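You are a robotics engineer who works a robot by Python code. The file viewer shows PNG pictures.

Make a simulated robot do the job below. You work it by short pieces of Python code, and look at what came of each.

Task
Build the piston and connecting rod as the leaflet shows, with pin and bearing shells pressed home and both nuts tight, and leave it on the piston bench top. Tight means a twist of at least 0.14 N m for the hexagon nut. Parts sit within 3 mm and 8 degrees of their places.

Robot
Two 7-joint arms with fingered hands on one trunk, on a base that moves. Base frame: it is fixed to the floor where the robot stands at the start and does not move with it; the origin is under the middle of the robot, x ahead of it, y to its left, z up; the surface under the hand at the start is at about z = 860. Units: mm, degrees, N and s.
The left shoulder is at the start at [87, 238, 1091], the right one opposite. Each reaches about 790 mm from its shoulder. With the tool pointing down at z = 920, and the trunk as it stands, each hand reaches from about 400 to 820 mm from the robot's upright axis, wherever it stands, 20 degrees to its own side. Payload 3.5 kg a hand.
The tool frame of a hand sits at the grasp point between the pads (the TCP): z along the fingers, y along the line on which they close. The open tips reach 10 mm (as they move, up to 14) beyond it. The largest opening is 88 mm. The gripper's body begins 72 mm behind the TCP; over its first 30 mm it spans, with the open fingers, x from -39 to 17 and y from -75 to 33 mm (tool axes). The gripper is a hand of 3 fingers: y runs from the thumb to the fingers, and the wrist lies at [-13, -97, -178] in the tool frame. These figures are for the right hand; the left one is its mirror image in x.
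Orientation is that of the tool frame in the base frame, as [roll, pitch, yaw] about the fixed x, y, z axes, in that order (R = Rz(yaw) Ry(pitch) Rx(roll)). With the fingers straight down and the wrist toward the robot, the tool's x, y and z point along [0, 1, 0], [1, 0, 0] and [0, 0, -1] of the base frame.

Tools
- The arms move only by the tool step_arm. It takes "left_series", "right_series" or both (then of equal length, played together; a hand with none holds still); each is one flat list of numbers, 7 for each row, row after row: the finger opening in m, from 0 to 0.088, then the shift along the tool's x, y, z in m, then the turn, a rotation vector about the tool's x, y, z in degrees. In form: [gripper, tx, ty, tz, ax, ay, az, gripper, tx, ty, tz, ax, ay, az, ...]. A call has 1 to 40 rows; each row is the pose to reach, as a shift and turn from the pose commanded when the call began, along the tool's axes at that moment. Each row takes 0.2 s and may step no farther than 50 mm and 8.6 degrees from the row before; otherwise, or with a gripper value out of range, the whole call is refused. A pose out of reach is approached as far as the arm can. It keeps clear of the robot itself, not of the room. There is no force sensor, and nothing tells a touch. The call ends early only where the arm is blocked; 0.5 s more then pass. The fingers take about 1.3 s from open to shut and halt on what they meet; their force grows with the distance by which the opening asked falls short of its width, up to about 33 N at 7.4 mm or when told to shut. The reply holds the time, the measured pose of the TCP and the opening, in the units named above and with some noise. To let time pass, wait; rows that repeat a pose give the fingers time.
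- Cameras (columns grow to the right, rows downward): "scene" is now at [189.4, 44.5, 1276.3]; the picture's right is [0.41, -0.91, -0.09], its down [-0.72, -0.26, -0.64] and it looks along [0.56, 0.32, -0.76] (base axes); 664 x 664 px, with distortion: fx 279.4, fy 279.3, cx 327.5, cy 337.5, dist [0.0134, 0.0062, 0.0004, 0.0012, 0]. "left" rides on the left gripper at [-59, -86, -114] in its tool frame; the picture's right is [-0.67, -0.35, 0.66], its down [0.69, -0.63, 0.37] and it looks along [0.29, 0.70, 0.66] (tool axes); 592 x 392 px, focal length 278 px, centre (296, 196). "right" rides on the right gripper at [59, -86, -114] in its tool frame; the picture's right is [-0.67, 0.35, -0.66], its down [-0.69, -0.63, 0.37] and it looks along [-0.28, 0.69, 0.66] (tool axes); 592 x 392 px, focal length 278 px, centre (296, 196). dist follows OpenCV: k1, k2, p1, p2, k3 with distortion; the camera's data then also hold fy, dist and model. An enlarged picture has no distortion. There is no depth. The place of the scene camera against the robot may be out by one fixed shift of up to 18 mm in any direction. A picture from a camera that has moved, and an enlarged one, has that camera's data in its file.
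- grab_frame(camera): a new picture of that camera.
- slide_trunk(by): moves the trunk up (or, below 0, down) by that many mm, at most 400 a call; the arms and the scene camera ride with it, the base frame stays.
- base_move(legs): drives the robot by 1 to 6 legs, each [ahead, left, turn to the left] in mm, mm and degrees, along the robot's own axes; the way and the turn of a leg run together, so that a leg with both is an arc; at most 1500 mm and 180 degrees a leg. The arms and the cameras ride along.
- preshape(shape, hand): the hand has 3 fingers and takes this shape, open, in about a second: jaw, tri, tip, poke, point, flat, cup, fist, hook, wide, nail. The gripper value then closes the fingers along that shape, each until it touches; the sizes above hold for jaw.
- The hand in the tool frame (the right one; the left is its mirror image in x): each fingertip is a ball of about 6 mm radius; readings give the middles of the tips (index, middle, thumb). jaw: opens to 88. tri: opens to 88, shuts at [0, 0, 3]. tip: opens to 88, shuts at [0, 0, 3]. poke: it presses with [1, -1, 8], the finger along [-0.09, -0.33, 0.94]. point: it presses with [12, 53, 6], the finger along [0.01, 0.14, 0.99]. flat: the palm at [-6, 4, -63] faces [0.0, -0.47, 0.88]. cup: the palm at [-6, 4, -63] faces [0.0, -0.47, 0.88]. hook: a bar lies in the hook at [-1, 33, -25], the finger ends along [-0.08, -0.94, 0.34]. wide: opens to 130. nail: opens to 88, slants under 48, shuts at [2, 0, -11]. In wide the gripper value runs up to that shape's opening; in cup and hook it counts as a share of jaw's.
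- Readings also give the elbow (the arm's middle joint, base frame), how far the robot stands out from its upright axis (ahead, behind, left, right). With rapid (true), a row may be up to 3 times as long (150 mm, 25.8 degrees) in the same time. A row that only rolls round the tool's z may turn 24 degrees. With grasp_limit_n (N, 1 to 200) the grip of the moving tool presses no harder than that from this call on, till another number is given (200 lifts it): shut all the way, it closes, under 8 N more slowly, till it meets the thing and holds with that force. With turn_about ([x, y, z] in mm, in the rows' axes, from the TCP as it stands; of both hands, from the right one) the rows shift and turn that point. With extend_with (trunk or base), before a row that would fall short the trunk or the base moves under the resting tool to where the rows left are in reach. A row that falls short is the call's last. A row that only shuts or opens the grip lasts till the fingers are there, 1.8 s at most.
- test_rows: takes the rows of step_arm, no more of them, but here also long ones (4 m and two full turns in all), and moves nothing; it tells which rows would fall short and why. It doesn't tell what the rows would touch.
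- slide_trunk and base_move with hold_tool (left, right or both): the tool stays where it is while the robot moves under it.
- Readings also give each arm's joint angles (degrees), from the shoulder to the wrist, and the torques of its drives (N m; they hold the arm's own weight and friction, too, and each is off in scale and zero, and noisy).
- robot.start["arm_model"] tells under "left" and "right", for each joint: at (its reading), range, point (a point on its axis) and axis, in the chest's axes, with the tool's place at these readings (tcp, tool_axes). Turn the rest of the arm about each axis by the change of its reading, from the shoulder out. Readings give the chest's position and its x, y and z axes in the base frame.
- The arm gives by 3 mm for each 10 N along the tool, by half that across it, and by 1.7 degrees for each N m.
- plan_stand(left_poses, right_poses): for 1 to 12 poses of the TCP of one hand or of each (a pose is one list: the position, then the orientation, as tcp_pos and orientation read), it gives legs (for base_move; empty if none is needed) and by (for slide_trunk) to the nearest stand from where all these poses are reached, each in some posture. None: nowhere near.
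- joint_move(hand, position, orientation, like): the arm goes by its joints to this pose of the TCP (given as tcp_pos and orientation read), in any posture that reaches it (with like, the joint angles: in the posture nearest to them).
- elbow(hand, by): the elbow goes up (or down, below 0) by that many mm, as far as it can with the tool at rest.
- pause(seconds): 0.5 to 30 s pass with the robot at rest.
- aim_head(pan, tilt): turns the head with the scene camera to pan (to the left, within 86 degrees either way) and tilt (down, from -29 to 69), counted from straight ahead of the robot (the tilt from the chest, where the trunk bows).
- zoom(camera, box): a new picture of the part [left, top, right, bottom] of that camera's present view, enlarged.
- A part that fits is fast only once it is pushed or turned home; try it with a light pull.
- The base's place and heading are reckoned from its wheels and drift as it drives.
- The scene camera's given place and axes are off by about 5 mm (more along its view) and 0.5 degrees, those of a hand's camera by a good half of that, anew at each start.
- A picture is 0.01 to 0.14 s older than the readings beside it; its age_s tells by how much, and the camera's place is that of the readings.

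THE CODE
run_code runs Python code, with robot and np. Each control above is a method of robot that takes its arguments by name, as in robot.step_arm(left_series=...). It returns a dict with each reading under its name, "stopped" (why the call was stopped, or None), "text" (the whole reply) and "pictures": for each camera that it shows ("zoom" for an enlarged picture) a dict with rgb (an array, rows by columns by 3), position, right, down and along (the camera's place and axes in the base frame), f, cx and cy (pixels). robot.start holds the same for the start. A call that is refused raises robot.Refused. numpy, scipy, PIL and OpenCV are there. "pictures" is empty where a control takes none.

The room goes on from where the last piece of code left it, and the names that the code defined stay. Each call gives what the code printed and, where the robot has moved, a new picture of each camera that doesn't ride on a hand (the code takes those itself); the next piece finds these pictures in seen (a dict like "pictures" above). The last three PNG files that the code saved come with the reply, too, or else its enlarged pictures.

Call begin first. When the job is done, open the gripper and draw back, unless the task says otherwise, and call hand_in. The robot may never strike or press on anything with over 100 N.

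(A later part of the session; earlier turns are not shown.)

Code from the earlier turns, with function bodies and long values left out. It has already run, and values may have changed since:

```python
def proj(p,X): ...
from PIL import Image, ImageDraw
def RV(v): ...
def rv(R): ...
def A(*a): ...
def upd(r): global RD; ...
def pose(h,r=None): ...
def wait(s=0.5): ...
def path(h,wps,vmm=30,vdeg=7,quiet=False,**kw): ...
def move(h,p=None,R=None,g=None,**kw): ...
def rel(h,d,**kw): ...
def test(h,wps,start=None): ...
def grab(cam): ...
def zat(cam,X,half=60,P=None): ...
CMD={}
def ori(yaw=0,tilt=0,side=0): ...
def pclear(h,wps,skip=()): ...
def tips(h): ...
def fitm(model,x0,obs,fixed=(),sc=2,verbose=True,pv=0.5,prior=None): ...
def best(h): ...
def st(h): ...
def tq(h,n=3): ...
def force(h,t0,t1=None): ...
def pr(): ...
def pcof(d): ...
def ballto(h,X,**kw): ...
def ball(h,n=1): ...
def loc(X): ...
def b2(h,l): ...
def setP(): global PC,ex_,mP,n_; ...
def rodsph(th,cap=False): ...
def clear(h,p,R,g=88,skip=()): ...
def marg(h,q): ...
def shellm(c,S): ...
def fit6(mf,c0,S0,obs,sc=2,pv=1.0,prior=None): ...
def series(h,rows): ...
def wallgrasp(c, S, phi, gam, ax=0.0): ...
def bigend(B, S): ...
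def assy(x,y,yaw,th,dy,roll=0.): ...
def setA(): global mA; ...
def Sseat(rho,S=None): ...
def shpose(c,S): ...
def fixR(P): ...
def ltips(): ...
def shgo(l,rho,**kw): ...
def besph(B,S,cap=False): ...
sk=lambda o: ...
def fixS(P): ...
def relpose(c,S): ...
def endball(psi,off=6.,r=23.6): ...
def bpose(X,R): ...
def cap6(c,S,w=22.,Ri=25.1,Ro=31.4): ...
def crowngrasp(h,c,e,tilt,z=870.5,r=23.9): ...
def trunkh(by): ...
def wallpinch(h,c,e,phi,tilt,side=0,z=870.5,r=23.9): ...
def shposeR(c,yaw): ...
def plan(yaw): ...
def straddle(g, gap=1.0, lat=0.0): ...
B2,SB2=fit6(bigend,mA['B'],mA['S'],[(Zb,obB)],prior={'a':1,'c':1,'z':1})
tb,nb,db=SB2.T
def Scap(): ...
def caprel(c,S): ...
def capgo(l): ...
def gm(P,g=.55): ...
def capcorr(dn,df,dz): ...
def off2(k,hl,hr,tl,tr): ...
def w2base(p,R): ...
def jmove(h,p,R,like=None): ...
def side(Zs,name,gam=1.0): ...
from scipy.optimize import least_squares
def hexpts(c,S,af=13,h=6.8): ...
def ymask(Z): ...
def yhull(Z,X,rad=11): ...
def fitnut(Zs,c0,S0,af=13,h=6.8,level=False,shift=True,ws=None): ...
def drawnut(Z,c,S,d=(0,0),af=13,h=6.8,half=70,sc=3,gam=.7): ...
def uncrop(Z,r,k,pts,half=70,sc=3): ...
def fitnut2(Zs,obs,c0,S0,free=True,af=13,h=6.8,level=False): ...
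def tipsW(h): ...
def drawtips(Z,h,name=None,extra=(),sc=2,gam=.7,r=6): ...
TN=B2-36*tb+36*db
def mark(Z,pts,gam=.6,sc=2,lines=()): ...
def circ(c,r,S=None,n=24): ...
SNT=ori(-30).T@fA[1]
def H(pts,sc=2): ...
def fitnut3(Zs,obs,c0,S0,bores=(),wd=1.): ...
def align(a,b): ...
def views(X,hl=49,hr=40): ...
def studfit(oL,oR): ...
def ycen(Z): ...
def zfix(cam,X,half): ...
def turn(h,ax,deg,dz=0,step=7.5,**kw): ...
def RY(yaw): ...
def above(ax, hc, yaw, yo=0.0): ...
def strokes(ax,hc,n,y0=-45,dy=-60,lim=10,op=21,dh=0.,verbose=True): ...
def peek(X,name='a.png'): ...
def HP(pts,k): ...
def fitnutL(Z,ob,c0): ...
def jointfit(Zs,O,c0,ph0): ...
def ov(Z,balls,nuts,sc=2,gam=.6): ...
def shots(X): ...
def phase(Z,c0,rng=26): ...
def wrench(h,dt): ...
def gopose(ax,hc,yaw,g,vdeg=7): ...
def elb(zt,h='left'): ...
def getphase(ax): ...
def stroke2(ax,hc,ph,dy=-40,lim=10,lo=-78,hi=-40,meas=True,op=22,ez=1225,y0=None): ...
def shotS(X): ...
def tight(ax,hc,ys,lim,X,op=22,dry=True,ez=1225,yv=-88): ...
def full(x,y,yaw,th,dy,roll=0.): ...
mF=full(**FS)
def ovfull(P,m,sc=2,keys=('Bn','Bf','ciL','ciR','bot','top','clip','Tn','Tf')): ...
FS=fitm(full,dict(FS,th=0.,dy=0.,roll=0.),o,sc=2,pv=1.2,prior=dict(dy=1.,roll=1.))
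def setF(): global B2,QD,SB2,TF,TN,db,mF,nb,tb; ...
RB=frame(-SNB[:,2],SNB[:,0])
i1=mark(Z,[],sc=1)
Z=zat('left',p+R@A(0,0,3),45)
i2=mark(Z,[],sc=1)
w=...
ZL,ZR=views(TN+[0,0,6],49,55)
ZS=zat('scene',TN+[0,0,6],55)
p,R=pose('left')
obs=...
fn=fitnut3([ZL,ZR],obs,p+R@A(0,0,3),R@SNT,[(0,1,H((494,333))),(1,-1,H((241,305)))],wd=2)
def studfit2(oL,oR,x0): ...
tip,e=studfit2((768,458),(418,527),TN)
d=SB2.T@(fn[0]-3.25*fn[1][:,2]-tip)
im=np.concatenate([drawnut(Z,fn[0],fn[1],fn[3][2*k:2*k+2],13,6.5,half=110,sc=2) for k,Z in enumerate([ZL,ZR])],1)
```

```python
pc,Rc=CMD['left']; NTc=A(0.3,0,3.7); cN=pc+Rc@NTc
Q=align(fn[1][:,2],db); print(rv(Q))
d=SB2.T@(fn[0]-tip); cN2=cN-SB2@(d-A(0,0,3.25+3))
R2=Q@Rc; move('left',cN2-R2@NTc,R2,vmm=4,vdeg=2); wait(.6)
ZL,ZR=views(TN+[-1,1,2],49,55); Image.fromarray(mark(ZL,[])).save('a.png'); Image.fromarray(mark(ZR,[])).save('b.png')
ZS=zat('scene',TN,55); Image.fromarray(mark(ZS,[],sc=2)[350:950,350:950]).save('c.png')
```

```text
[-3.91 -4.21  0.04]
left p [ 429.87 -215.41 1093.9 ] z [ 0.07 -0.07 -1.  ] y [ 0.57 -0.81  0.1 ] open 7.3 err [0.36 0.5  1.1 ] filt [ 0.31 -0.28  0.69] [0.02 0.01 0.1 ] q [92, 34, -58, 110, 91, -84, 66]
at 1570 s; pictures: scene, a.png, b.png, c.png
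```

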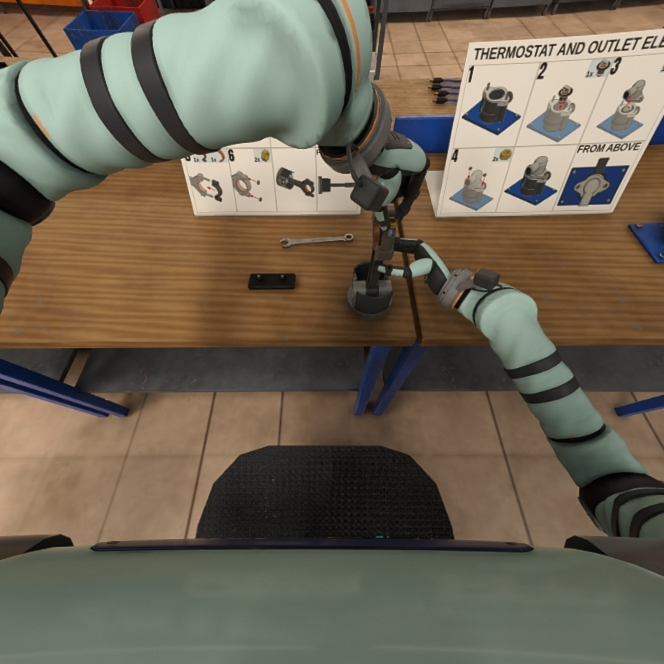

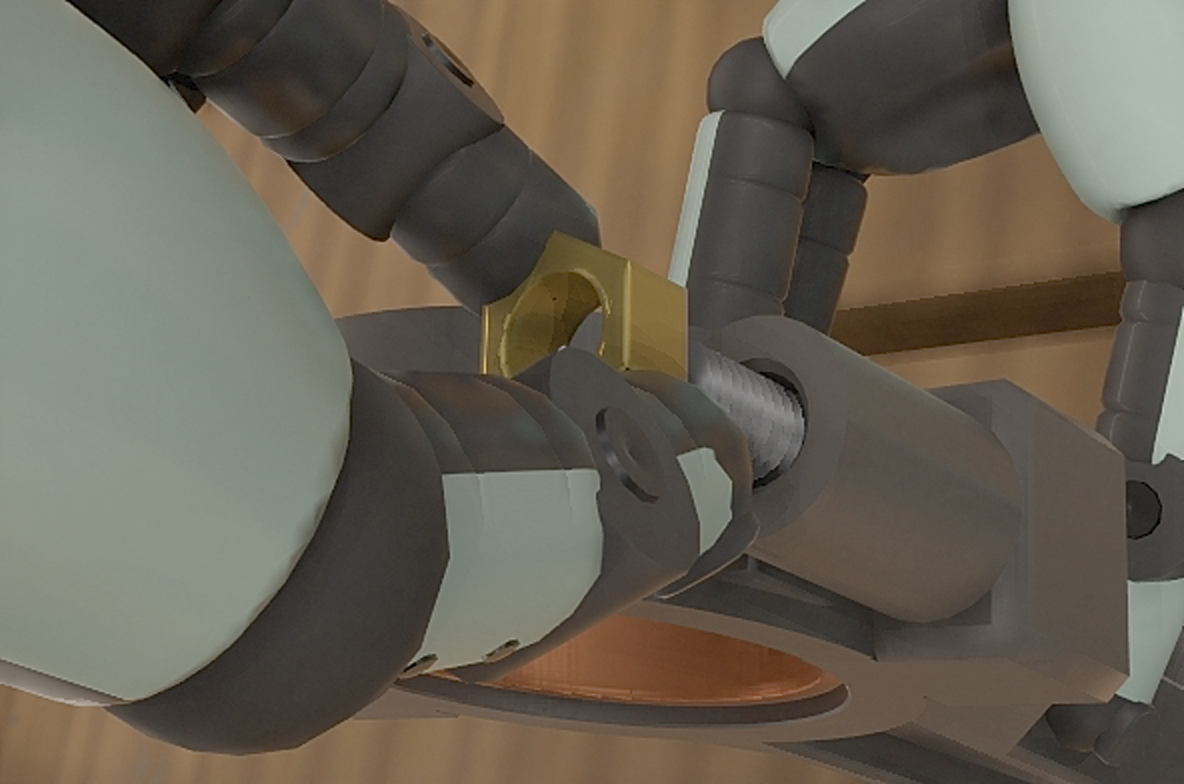

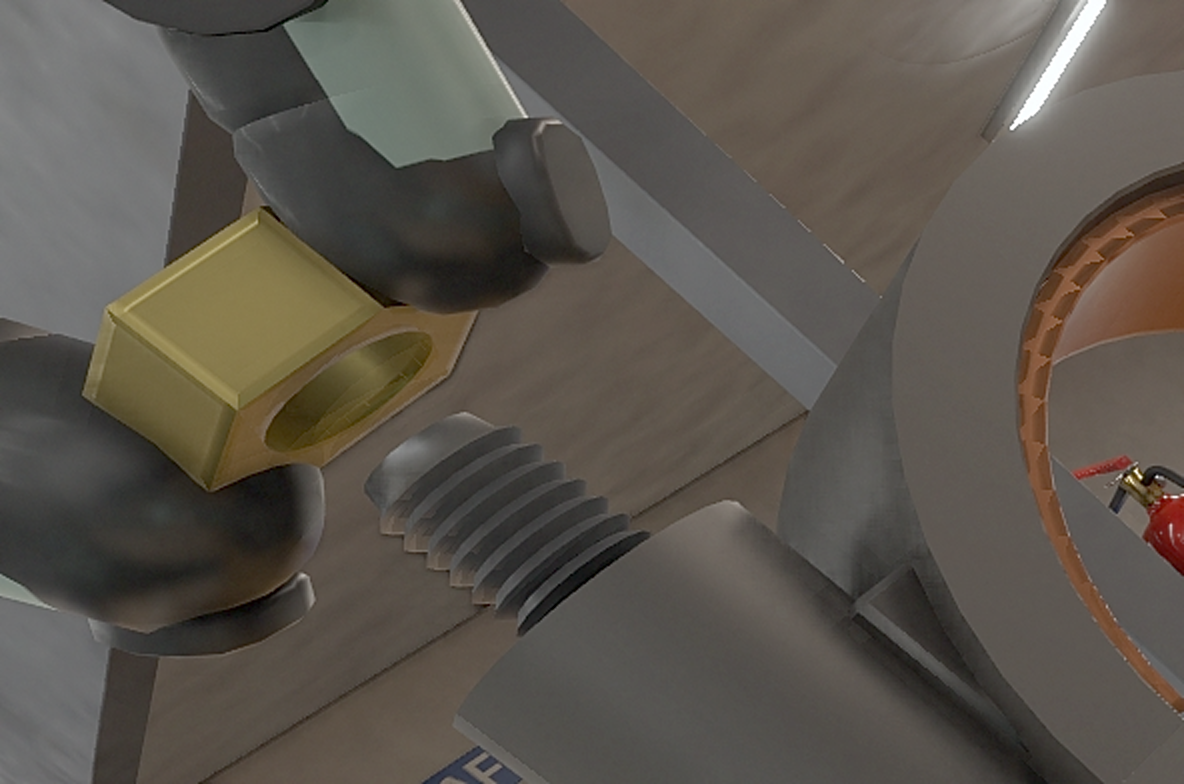

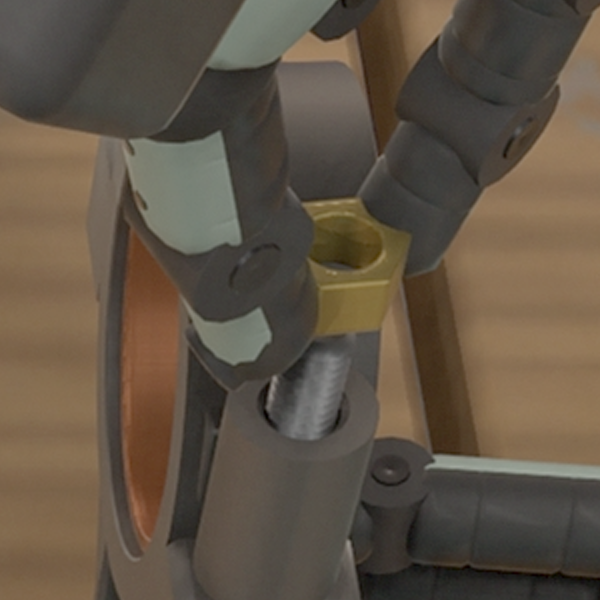

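```python
rel('left',A(0,.4,0)-2*db,vmm=2,quiet=True); t0=tq('left',2); ims=[]
for i,dz in enumerate((2.5,2.5,1.2,1.0,1.0,1.0)):
    rel('left',-dz*db,vmm=2,quiet=True); t1=tq('left',1); F=force('left',t0,t1); Z=zat('right',TN,55)
    print(i,F,best('left')[0],RD['left_opening'],ycen(Z)); ims.append(mark(Z,[],sc=1))
    if F[2]<-1.8: break
while len(ims)<6: ims.append(mark(zat('left',TN,49),[],sc=1))
Image.fromarray(np.concatenate([np.concatenate(ims[:3],1),np.concatenate(ims[3:],1)],0)).save('a.png')
```

```text
0 [ 0.38 -0.79 -0.66] [ 429.83 -215.06 1088.87] 5.5 (array([162.12, 194.58]), np.int32(8728))
1 [ 0.37 -0.42 -0.2 ] [ 429.79 -215.19 1086.32] 6.2 (array([188.87, 214.58]), np.int32(8921))
2 [ 0.39 -0.76 -0.47] [ 429.58 -215.05 1084.87] 6.3 (array([195.7 , 231.19]), np.int32(8947))
3 [0.16 0.2  0.7 ] [ 429.61 -215.01 1083.97] 7.5 (array([206.7 , 239.87]), np.int32(8382))
4 [ 1.   -0.79 -1.8 ] [ 429.51 -214.97 1083.13] 5.9 (array([207.63, 240.35]), np.int32(8521))
5 [ 0.82 -0.27 -2.45] [ 429.62 -214.58 1082.58] 5.9 (array([206.84, 243.61]), np.int32(8714))
at 1578 s; pictures: scene, a.png
```

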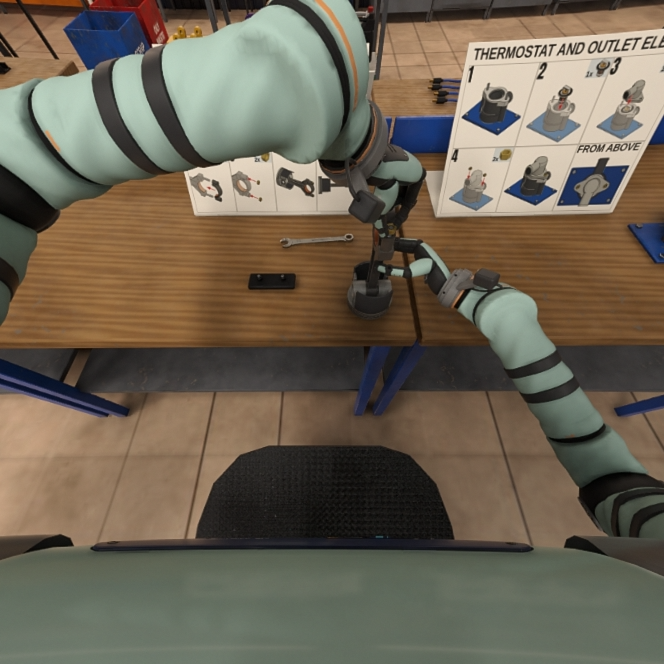

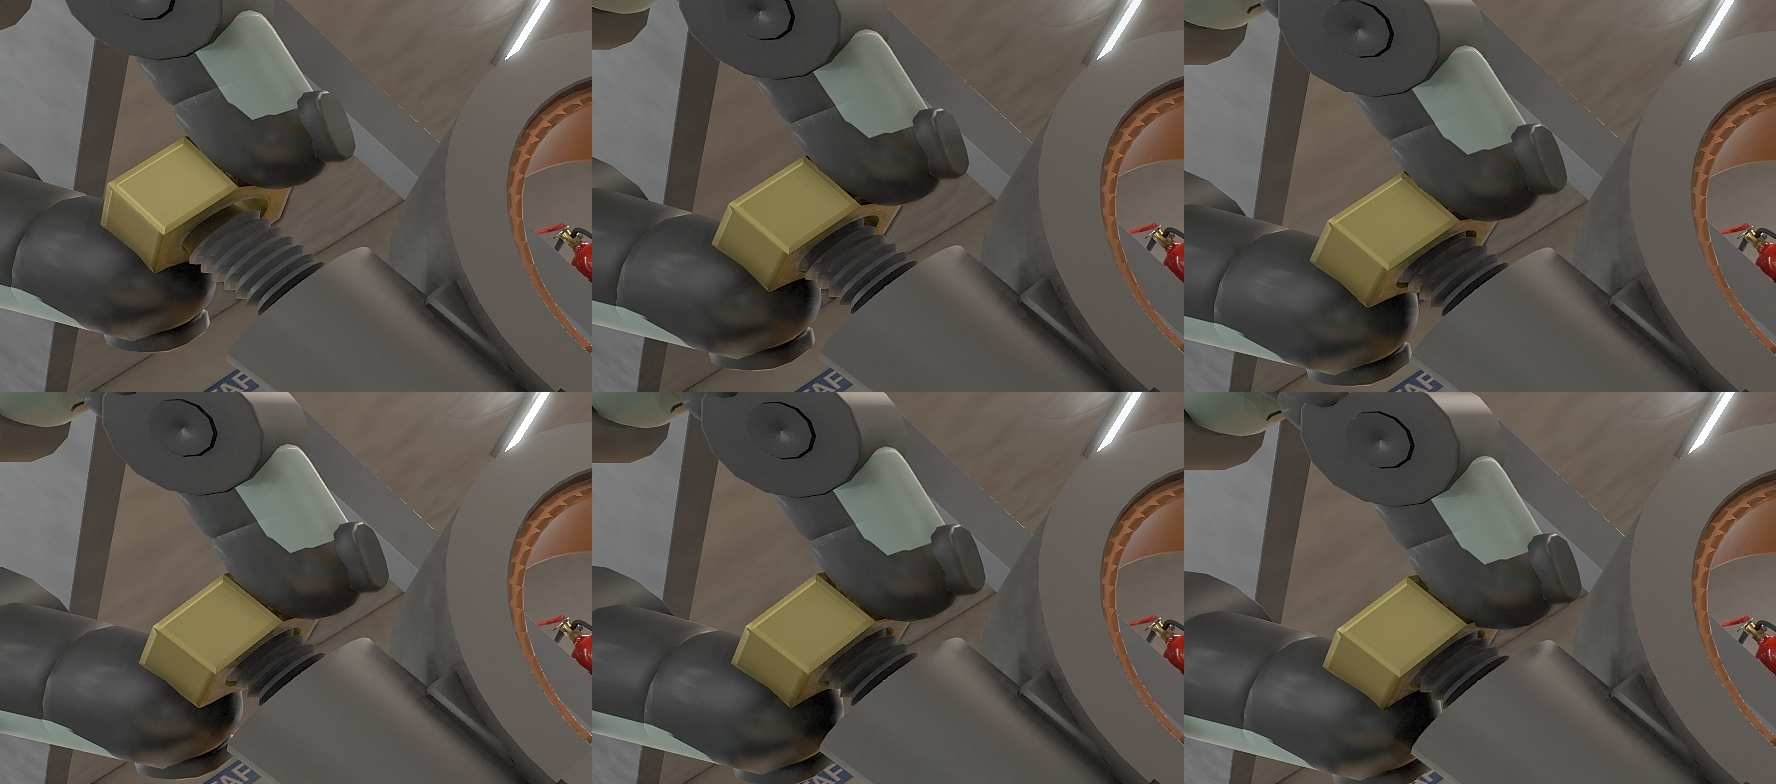

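```python
AXN=A(430.1,-214.9,1079.5)
p,R=CMD['left']; print(test('left',[(AXN+RV(db*a)@(p-AXN),RV(db*a)@R,None) for a in (-25,-50,-75)]))
r=turn('left',AXN,-68,dz=-.2,step=5); print(r['stopped']); wait(.5); st('left'); print(tips('left').tolist())
move('left',None,None,g=22,quiet=True)
BIAS=A(.2,0,.5)
gopose(AXN,33.5,-123,22,vdeg=2); gopose(AXN,33.5,-60,22); elb(1225); wait(.5); st('left')
def shotsN(X):
    ZR=zat('right',X,50); ZS=zat('scene',X,55); ZL=zat('left',X,40)
    return np.concatenate([mark(ZR,[],sc=1)[:,60:452],mark(ZS,[],sc=3)[800:1192,750:1242],mark(ZL,[],sc=1)[:,100:492]],1)
XN=AXN.copy(); Image.fromarray(shotsN(XN)).save('a.png'); print(getphase(AXN))
```

```text
every row is in reach
left fingertips at the last pose, as now bent (base frame): [[436.0, 87.0, 1079.0], [451.0, 100.0, 1128.0], [447.0, 105.0, 1078.0]]
None
left p [ 430.38 -215.96 1081.28] z [-0.02 -0.1  -1.  ] y [-0.54 -0.84  0.09] open 6.0 err [ 0.36 -1.62 -0.71] filt [ 0.21 -1.3  -0.53] [-0.01 -0.07  0.1 ] q [87, 23, -48, 79, 140, -100, -20]
[[-0.3, 11.9, 3.8], [7.8, -2.8, -46.6], [-0.2, -9.6, 2.6]]
left p [ 430.36 -215.31 1084.65] z [ 0.01 -0.02 -1.  ] y [ 0.5  -0.87  0.02] open 20.8 err [ 0.65 -0.44  0.4 ] filt [ 0.49 -0.49  0.45] [-0.09 -0.1  -0.3 ] q [97, 36, -64, 105, 99, -77, 55]
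(np.float64(0.0), array([ 25.5, -18.5]), 8.26)
at 1589 s; pictures: scene, a.png
```

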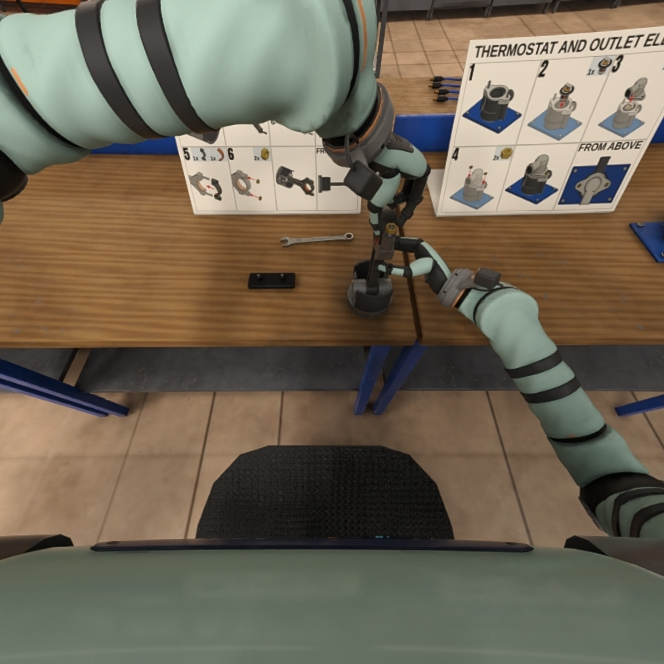

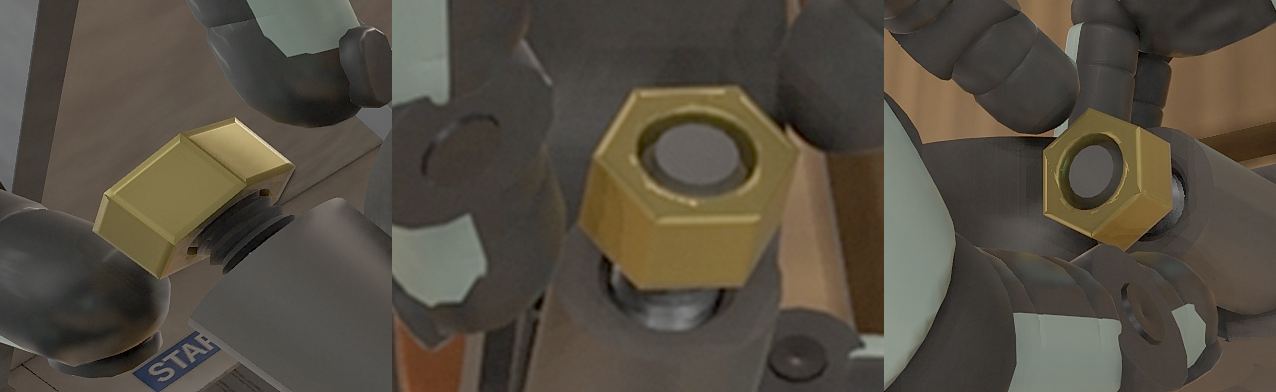

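```python
AXN=A(429.8,-215.4,1079.5)
def runs(ax,hc,ph,n,dh=.25,lim=8,lo=-66,hi=-50,yend=-126,op=22):
    for i in range(n):
        y0=(ph+FS['yaw']-lo)%60+lo
        if y0>hi: y0=hi if y0-hi<lo+60-y0 else lo
        y1=max(y0-65,yend)
        gopose(ax,hc,y0,op)
        move('left',None,None,g=0,quiet=True,grasp_limit_n=lim); T0=tips('left')[[0,2]].tolist()
        r=gopose(ax,hc-dh,y1,0,vdeg=7); hc-=dh; T1=tips('left')[[0,2]].tolist()
        if r['stopped']: print('STOP',r['stopped']); break
        move('left',None,None,g=op,quiet=True); gopose(ax,hc,-60,op)
        if i%3==2: elb(1225)
        f=phase(zat('left',ax+(hc-.8-(ax-B2)@db)*db,40),ax+(hc-.8-(ax-B2)@db)*db,rng=34)
        d=(ph-f[0]-(y0-y1)+30)%60-30+(y0-y1); ph=f[0]
        print(i,'y0',round(y0),'turned',round(d,1),'phase',f[0],f[1],f[2],T0,T1)
    return ph,hc
phN,hcN=runs(AXN,32.5,0.,7); Image.fromarray(shotsN(XN)).save('a.png')
```

```text
0 y0 -58 turned 61.5 phase 58.5 [ 28.5 -15.5] 8.0 [[-0.7, 9.8, 3.9], [-0.4, -10.7, 1.9]] [[0.0, 10.0, 2.7], [-0.8, -11.7, 2.0]]
1 y0 -60 turned 62.0 phase 56.5 [33.5  3.5] 8.05 [[-0.9, 9.5, 3.9], [-0.2, -11.7, 2.6]] [[0.6, 8.8, 4.0], [0.3, -11.2, 1.9]]
2 y0 -62 turned 61.0 phase 55.5 [28.5  2.5] 7.95 [[-0.2, 10.8, 4.2], [0.5, -11.8, 2.0]] [[-0.7, 9.3, 3.9], [0.0, -11.5, 1.9]]
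3 y0 -63 turned 61.0 phase 54.5 [20.5 -5. ] 8.3 [[-0.3, 11.1, 3.4], [0.0, -10.0, 2.7]] [[-0.3, 11.1, 3.4], [0.0, -10.0, 2.7]]
4 y0 -64 turned 49.0 phase 5.5 [ 32.5 -12.5] 7.69 [[-1.3, 9.6, 2.8], [-0.1, -11.6, 1.1]] [[-1.6, 2.4, 2.4], [0.3, -3.6, 1.0]]
5 y0 -53 turned 74.0 phase 51.5 [36. -3.] 5.97 [[-1.4, 8.7, 3.8], [-0.6, -10.5, 2.1]] [[-1.0, 8.0, 3.2], [0.0, -10.1, 2.1]]
6 y0 -66 turned 68.5 phase 43.0 [36.   6.5] 3.58 [[-2.0, 4.8, 2.2], [1.4, -5.2, 1.0]] [[-0.6, 1.9, 3.3], [1.2, -5.4, 1.3]]
at 1647 s; pictures: scene, a.png
```

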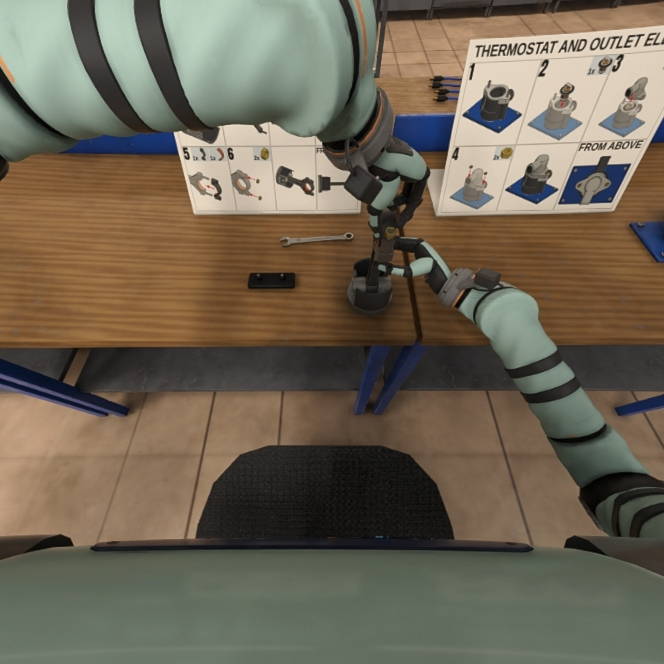

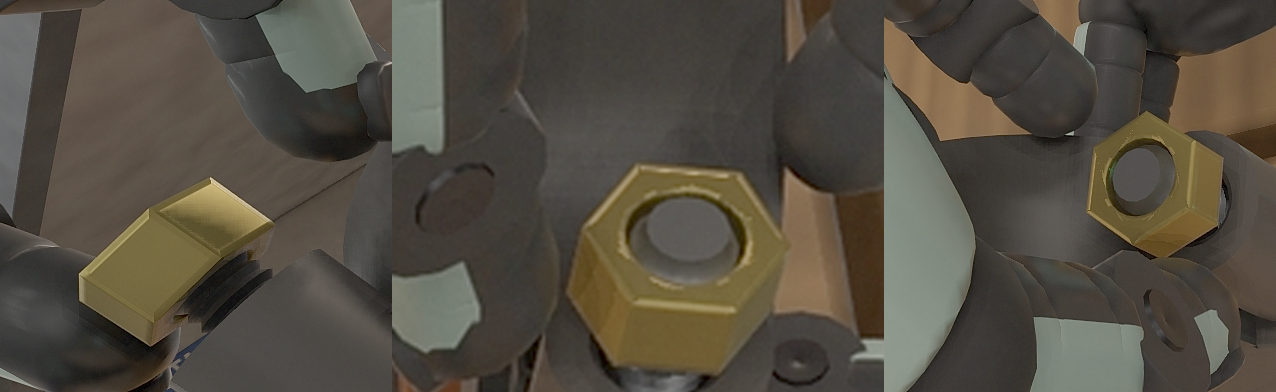

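```python
gopose(AXN,60,-88,22); wait(.5); st('right'); print(tips('right').tolist())
ZS=zat('scene',A(465,-217,980),85); PRf=grab('right'); PLf=grab('left')
K=('Tn','Tf','k0','k1','k2','k3')
Image.fromarray(ovfull(ZS,mF,2,K)).save('a.png'); Image.fromarray(ovfull(PRf,mF,2,K)).save('b.png'); Image.fromarray(ovfull(PLf,mF,2,K)).save('c.png')
Z=zat('left',AXN,40); print({k:v for k,v in Z.items() if k!='rgb'}); print({k:v for k,v in PLf.items() if k!='rgb'})
```

```text
right p [ 469.83 -220.3   984.68] z [ 0.04  1.   -0.03] y [ 1.   -0.04  0.02] open 20.9 err [-0.95 -2.23 -0.75] filt [-0.55 -1.55 -0.77] [-0.07 -0.21  0.03] q [13, 31, -14, 114, 93, -34, 49]
[[4.8, 15.6, 3.5], [-10.5, 17.5, 2.4], [-1.1, -16.5, 1.7]]
{'position': array([ 371.84, -131.29, 1223.55]), 'right': array([-0.68,  0.32, -0.66]), 'down': array([ 0.67,  0.64, -0.38]), 'along': array([ 0.31, -0.7 , -0.65]), 'f': 1362.8, 'cx': 63.7, 'cy': -112.7, 'age_s': 0.044, 'cam': 'left', 'tool': (array([ 429.52, -214.81, 1111.59]), array([[ 1.  ,  0.03,  0.  ],
       [ 0.03, -1.  , -0.02],
       [ 0.  ,  0.02, -1.  ]])), 'cmd': (array([ 429.4 , -214.89, 1110.7 ]), array([[ 1.  ,  0.03,  0.01],
       [ 0.03, -1.  , -0.02],
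       [ 0.01,  0.02, -1.  ]])), 'C0': array([ 367.62, -129.43, 1223.49]), 'M0': array([[-0.68,  0.66,  0.31],
       [ 0.32,  0.65, -0.7 ],
       [-0.66, -0.38, -0.65]])}
{'position': array([ 371.84, -131.29, 1223.55]), 'right': array([-0.68,  0.32, -0.66]), 'down': array([ 0.67,  0.64, -0.38]), 'along': array([ 0.31, -0.7 , -0.65]), 'f': 278.1, 'cx': 295.5, 'cy': 195.5, 'age_s': 0.044, 'cam': 'left', 'tool': (array([ 429.52, -214.81, 1111.59]), array([[ 1.  ,  0.03,  0.  ],
       [ 0.03, -1.  , -0.02],
       [ 0.  ,  0.02, -1.  ]])), 'cmd': (array([ 429.4 , -214.89, 1110.7 ]), array([[ 1.  ,  0.03,  0.01],
       [ 0.03, -1.  , -0.02],
       [ 0.01,  0.02, -1.  ]])), 'C0': array([ 367.62, -129.43, 1223.49]), 'M0': array([[-0.68,  0.66,  0.31],
       [ 0.32,  0.65, -0.7 ],
       [-0.66, -0.38, -0.65]])}
at 1650 s; pictures: scene, a.png, b.png, c.png
```

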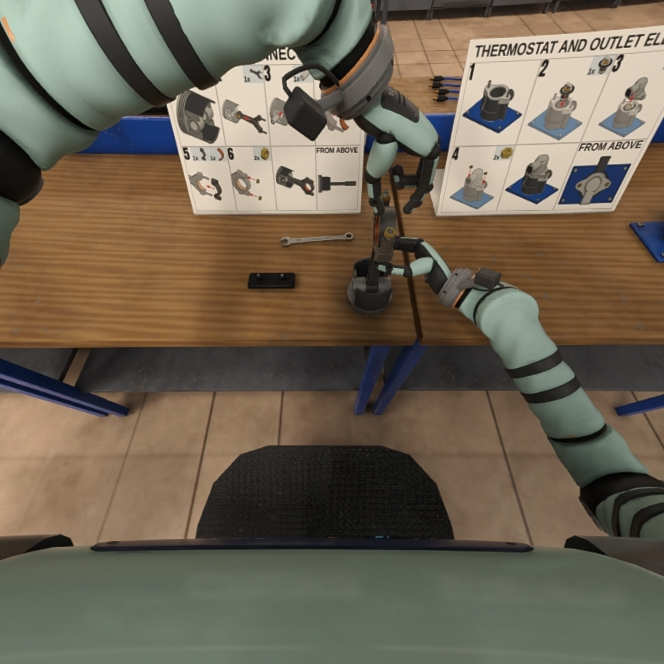

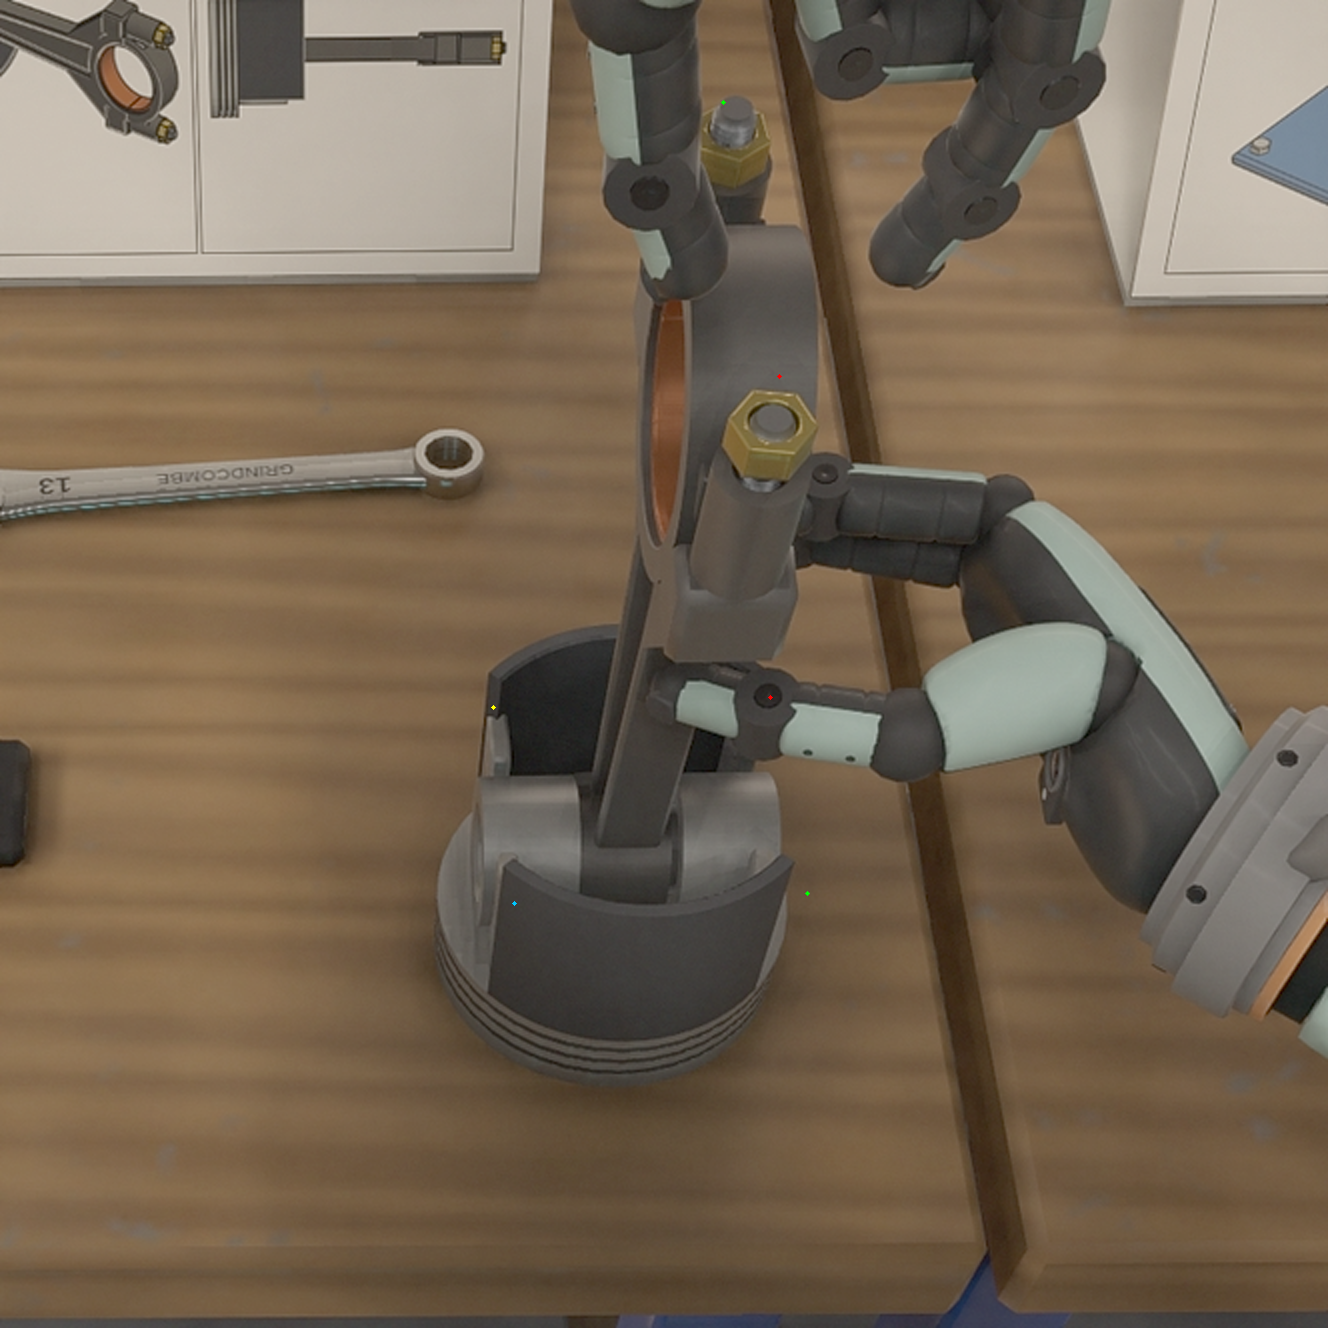

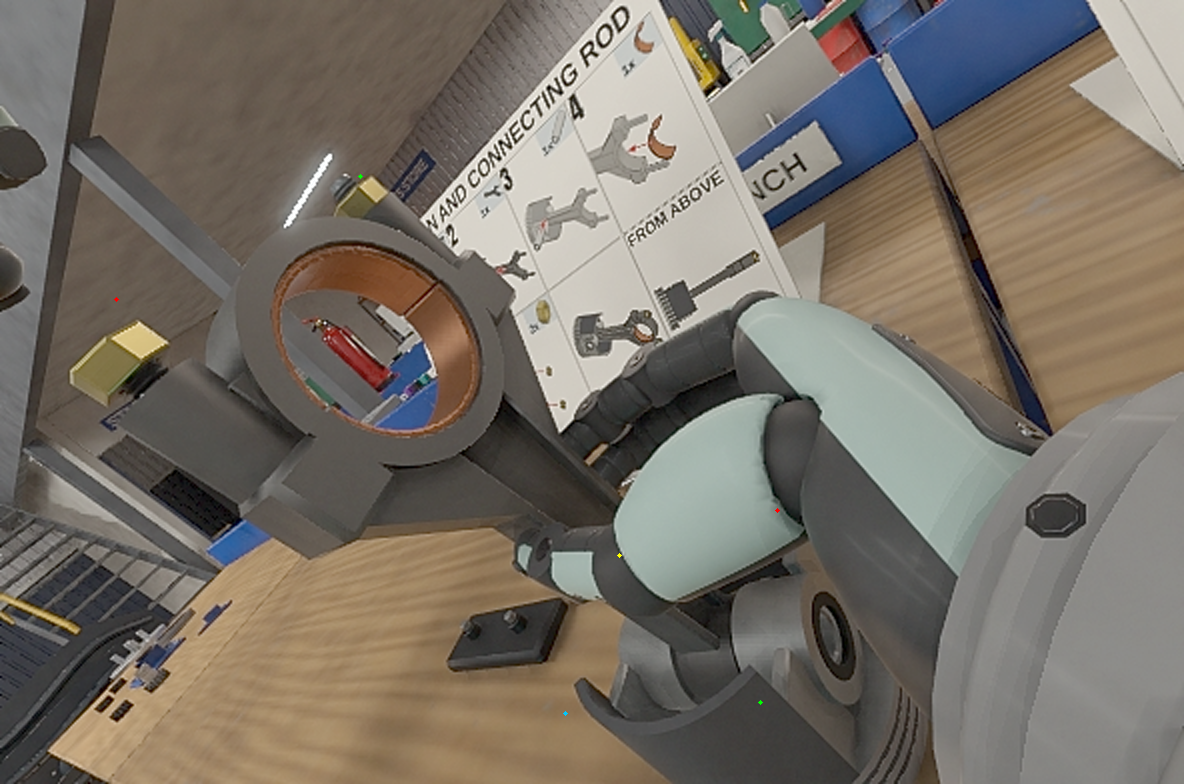

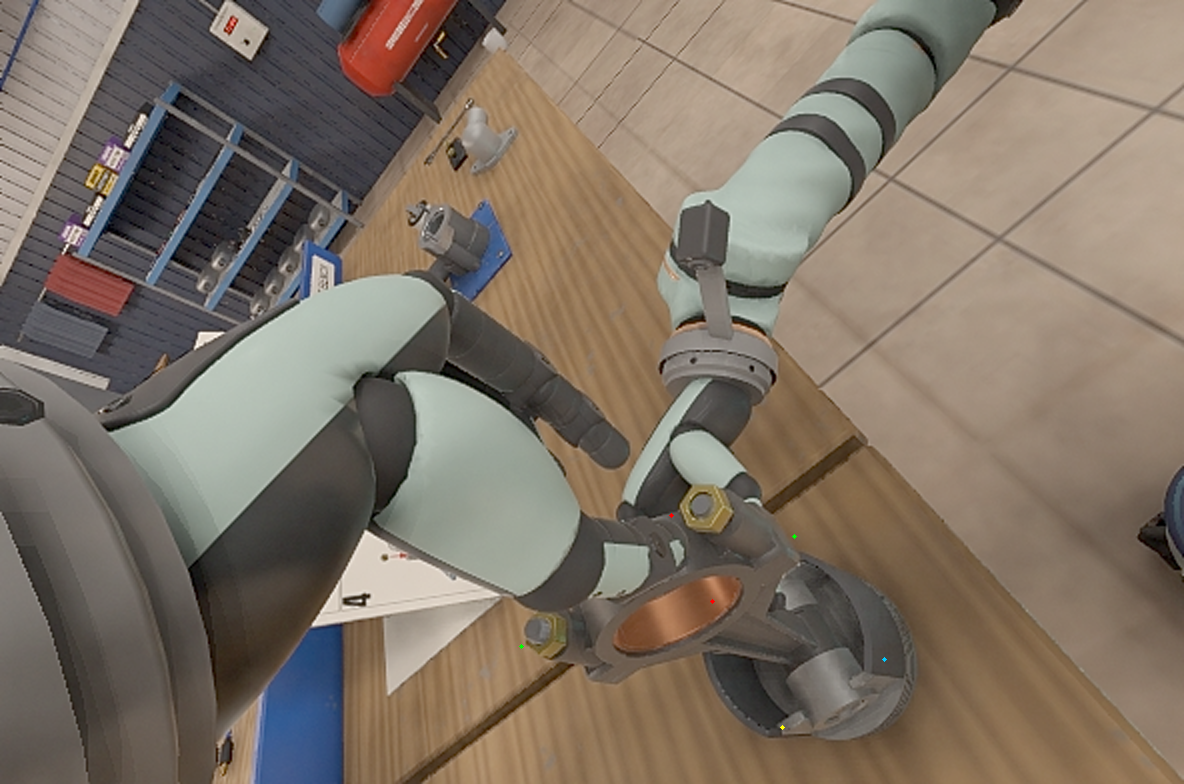

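```python
o=[(ZS,'Tn',[(772,420)]),(ZS,'Tf',[(736,107)]),(ZS,'k0',[(505,866)]),(ZS,'k3',[(793,862)]),(ZS,'k1',[(490,671)]),(ZS,'bot',[(612,1084),(500,1042),(730,1040)]),
   (PRf,'Tf',[(342,182)]),(PRf,'k3',[(753,668)]),(PRf,'k0',[(577,683)]),(PRf,'ciR',[(273,300),(330,243),(410,264),(480,360),(460,415),(410,437),(330,403)]),
   (PLf,'Tn',[(700,503)]),(PLf,'Tf',[(535,630)]),(PLf,'ciL',[(614,640),(650,600),(720,575),(742,590),(700,632),(640,654)])]
FS=fitm(full,dict(FS,th=-5.,x=477.,dy=0.,roll=0.),o,sc=2,pv=1.2,prior=dict(dy=1.,roll=1.))
gopose(AXN,75,-88,22)
t0=tq('right',2)
rel('right',A(-85*np.sin(np.radians(FS['th'])),0.,0),vmm=2,quiet=True); t1=tq('right',2); print(force('right',t0,t1))
move('right',None,None,g=0,quiet=True,grasp_limit_n=18)
for i in range(2):
    rel('right',A(0,0,-1.3),vmm=2,quiet=True); t2=tq('right',2); print(force('right',t1,t2)); st('right')
ZS=zat('scene',A(475,-217,980),85); PRf=grab('right'); PLf=grab('left')
m0=full(**dict(FS,th=0.))
Image.fromarray(ovfull(ZS,m0,2,K)).save('a.png'); Image.fromarray(ovfull(PRf,m0,2,K)).save('b.png'); Image.fromarray(ovfull(PLf,m0,2,K)).save('c.png')
```

```text
x=478.93(0.71), y=-217.98(0.82), yaw=0.39(0.10), th=-5.49(0.06), dy=-0.71(0.62), roll=-0.85(0.19)
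rms [('Tn', 0.21), ('Tf', 0.65), ('k0', 0.33), ('k3', 0.61), ('k1', 0.04), ('bot', 1.03), ('Tf', 1.27), ('k3', 0.25), ('k0', 1.46), ('ciR', 0.96), ('Tn', 0.28), ('Tf', 0.63), ('ciL', 0.23)] views [[-0.3, -0.0, -0.7], [0.2, -2.0, 0.9], [0.2, 2.0, 3.2]]
[ 1.01  0.21 -0.29]
[ 0.15  0.39 -4.09]
right p [ 478.01 -219.84  983.9 ] z [ 0.04  1.   -0.03] y [ 1.   -0.04  0.01] open 20.1 err [ 0.49 -1.03  0.05] filt [-0.5  -1.09 -0.24] [0.15 0.02 0.03] q [14, 31, -14, 112, 94, -34, 49]
[ 0.04  0.14 -6.98]
right p [ 478.19 -219.83  983.  ] z [ 0.04  1.   -0.03] y [ 1.   -0.04  0.02] open 20.1 err [ 0.21 -0.88  1.15] filt [-0.32 -1.08  0.15] [ 0.21 -0.1   0.03] q [14, 31, -14, 112, 94, -34, 48]
at 1658 s; pictures: scene, a.png, b.png, c.png
```

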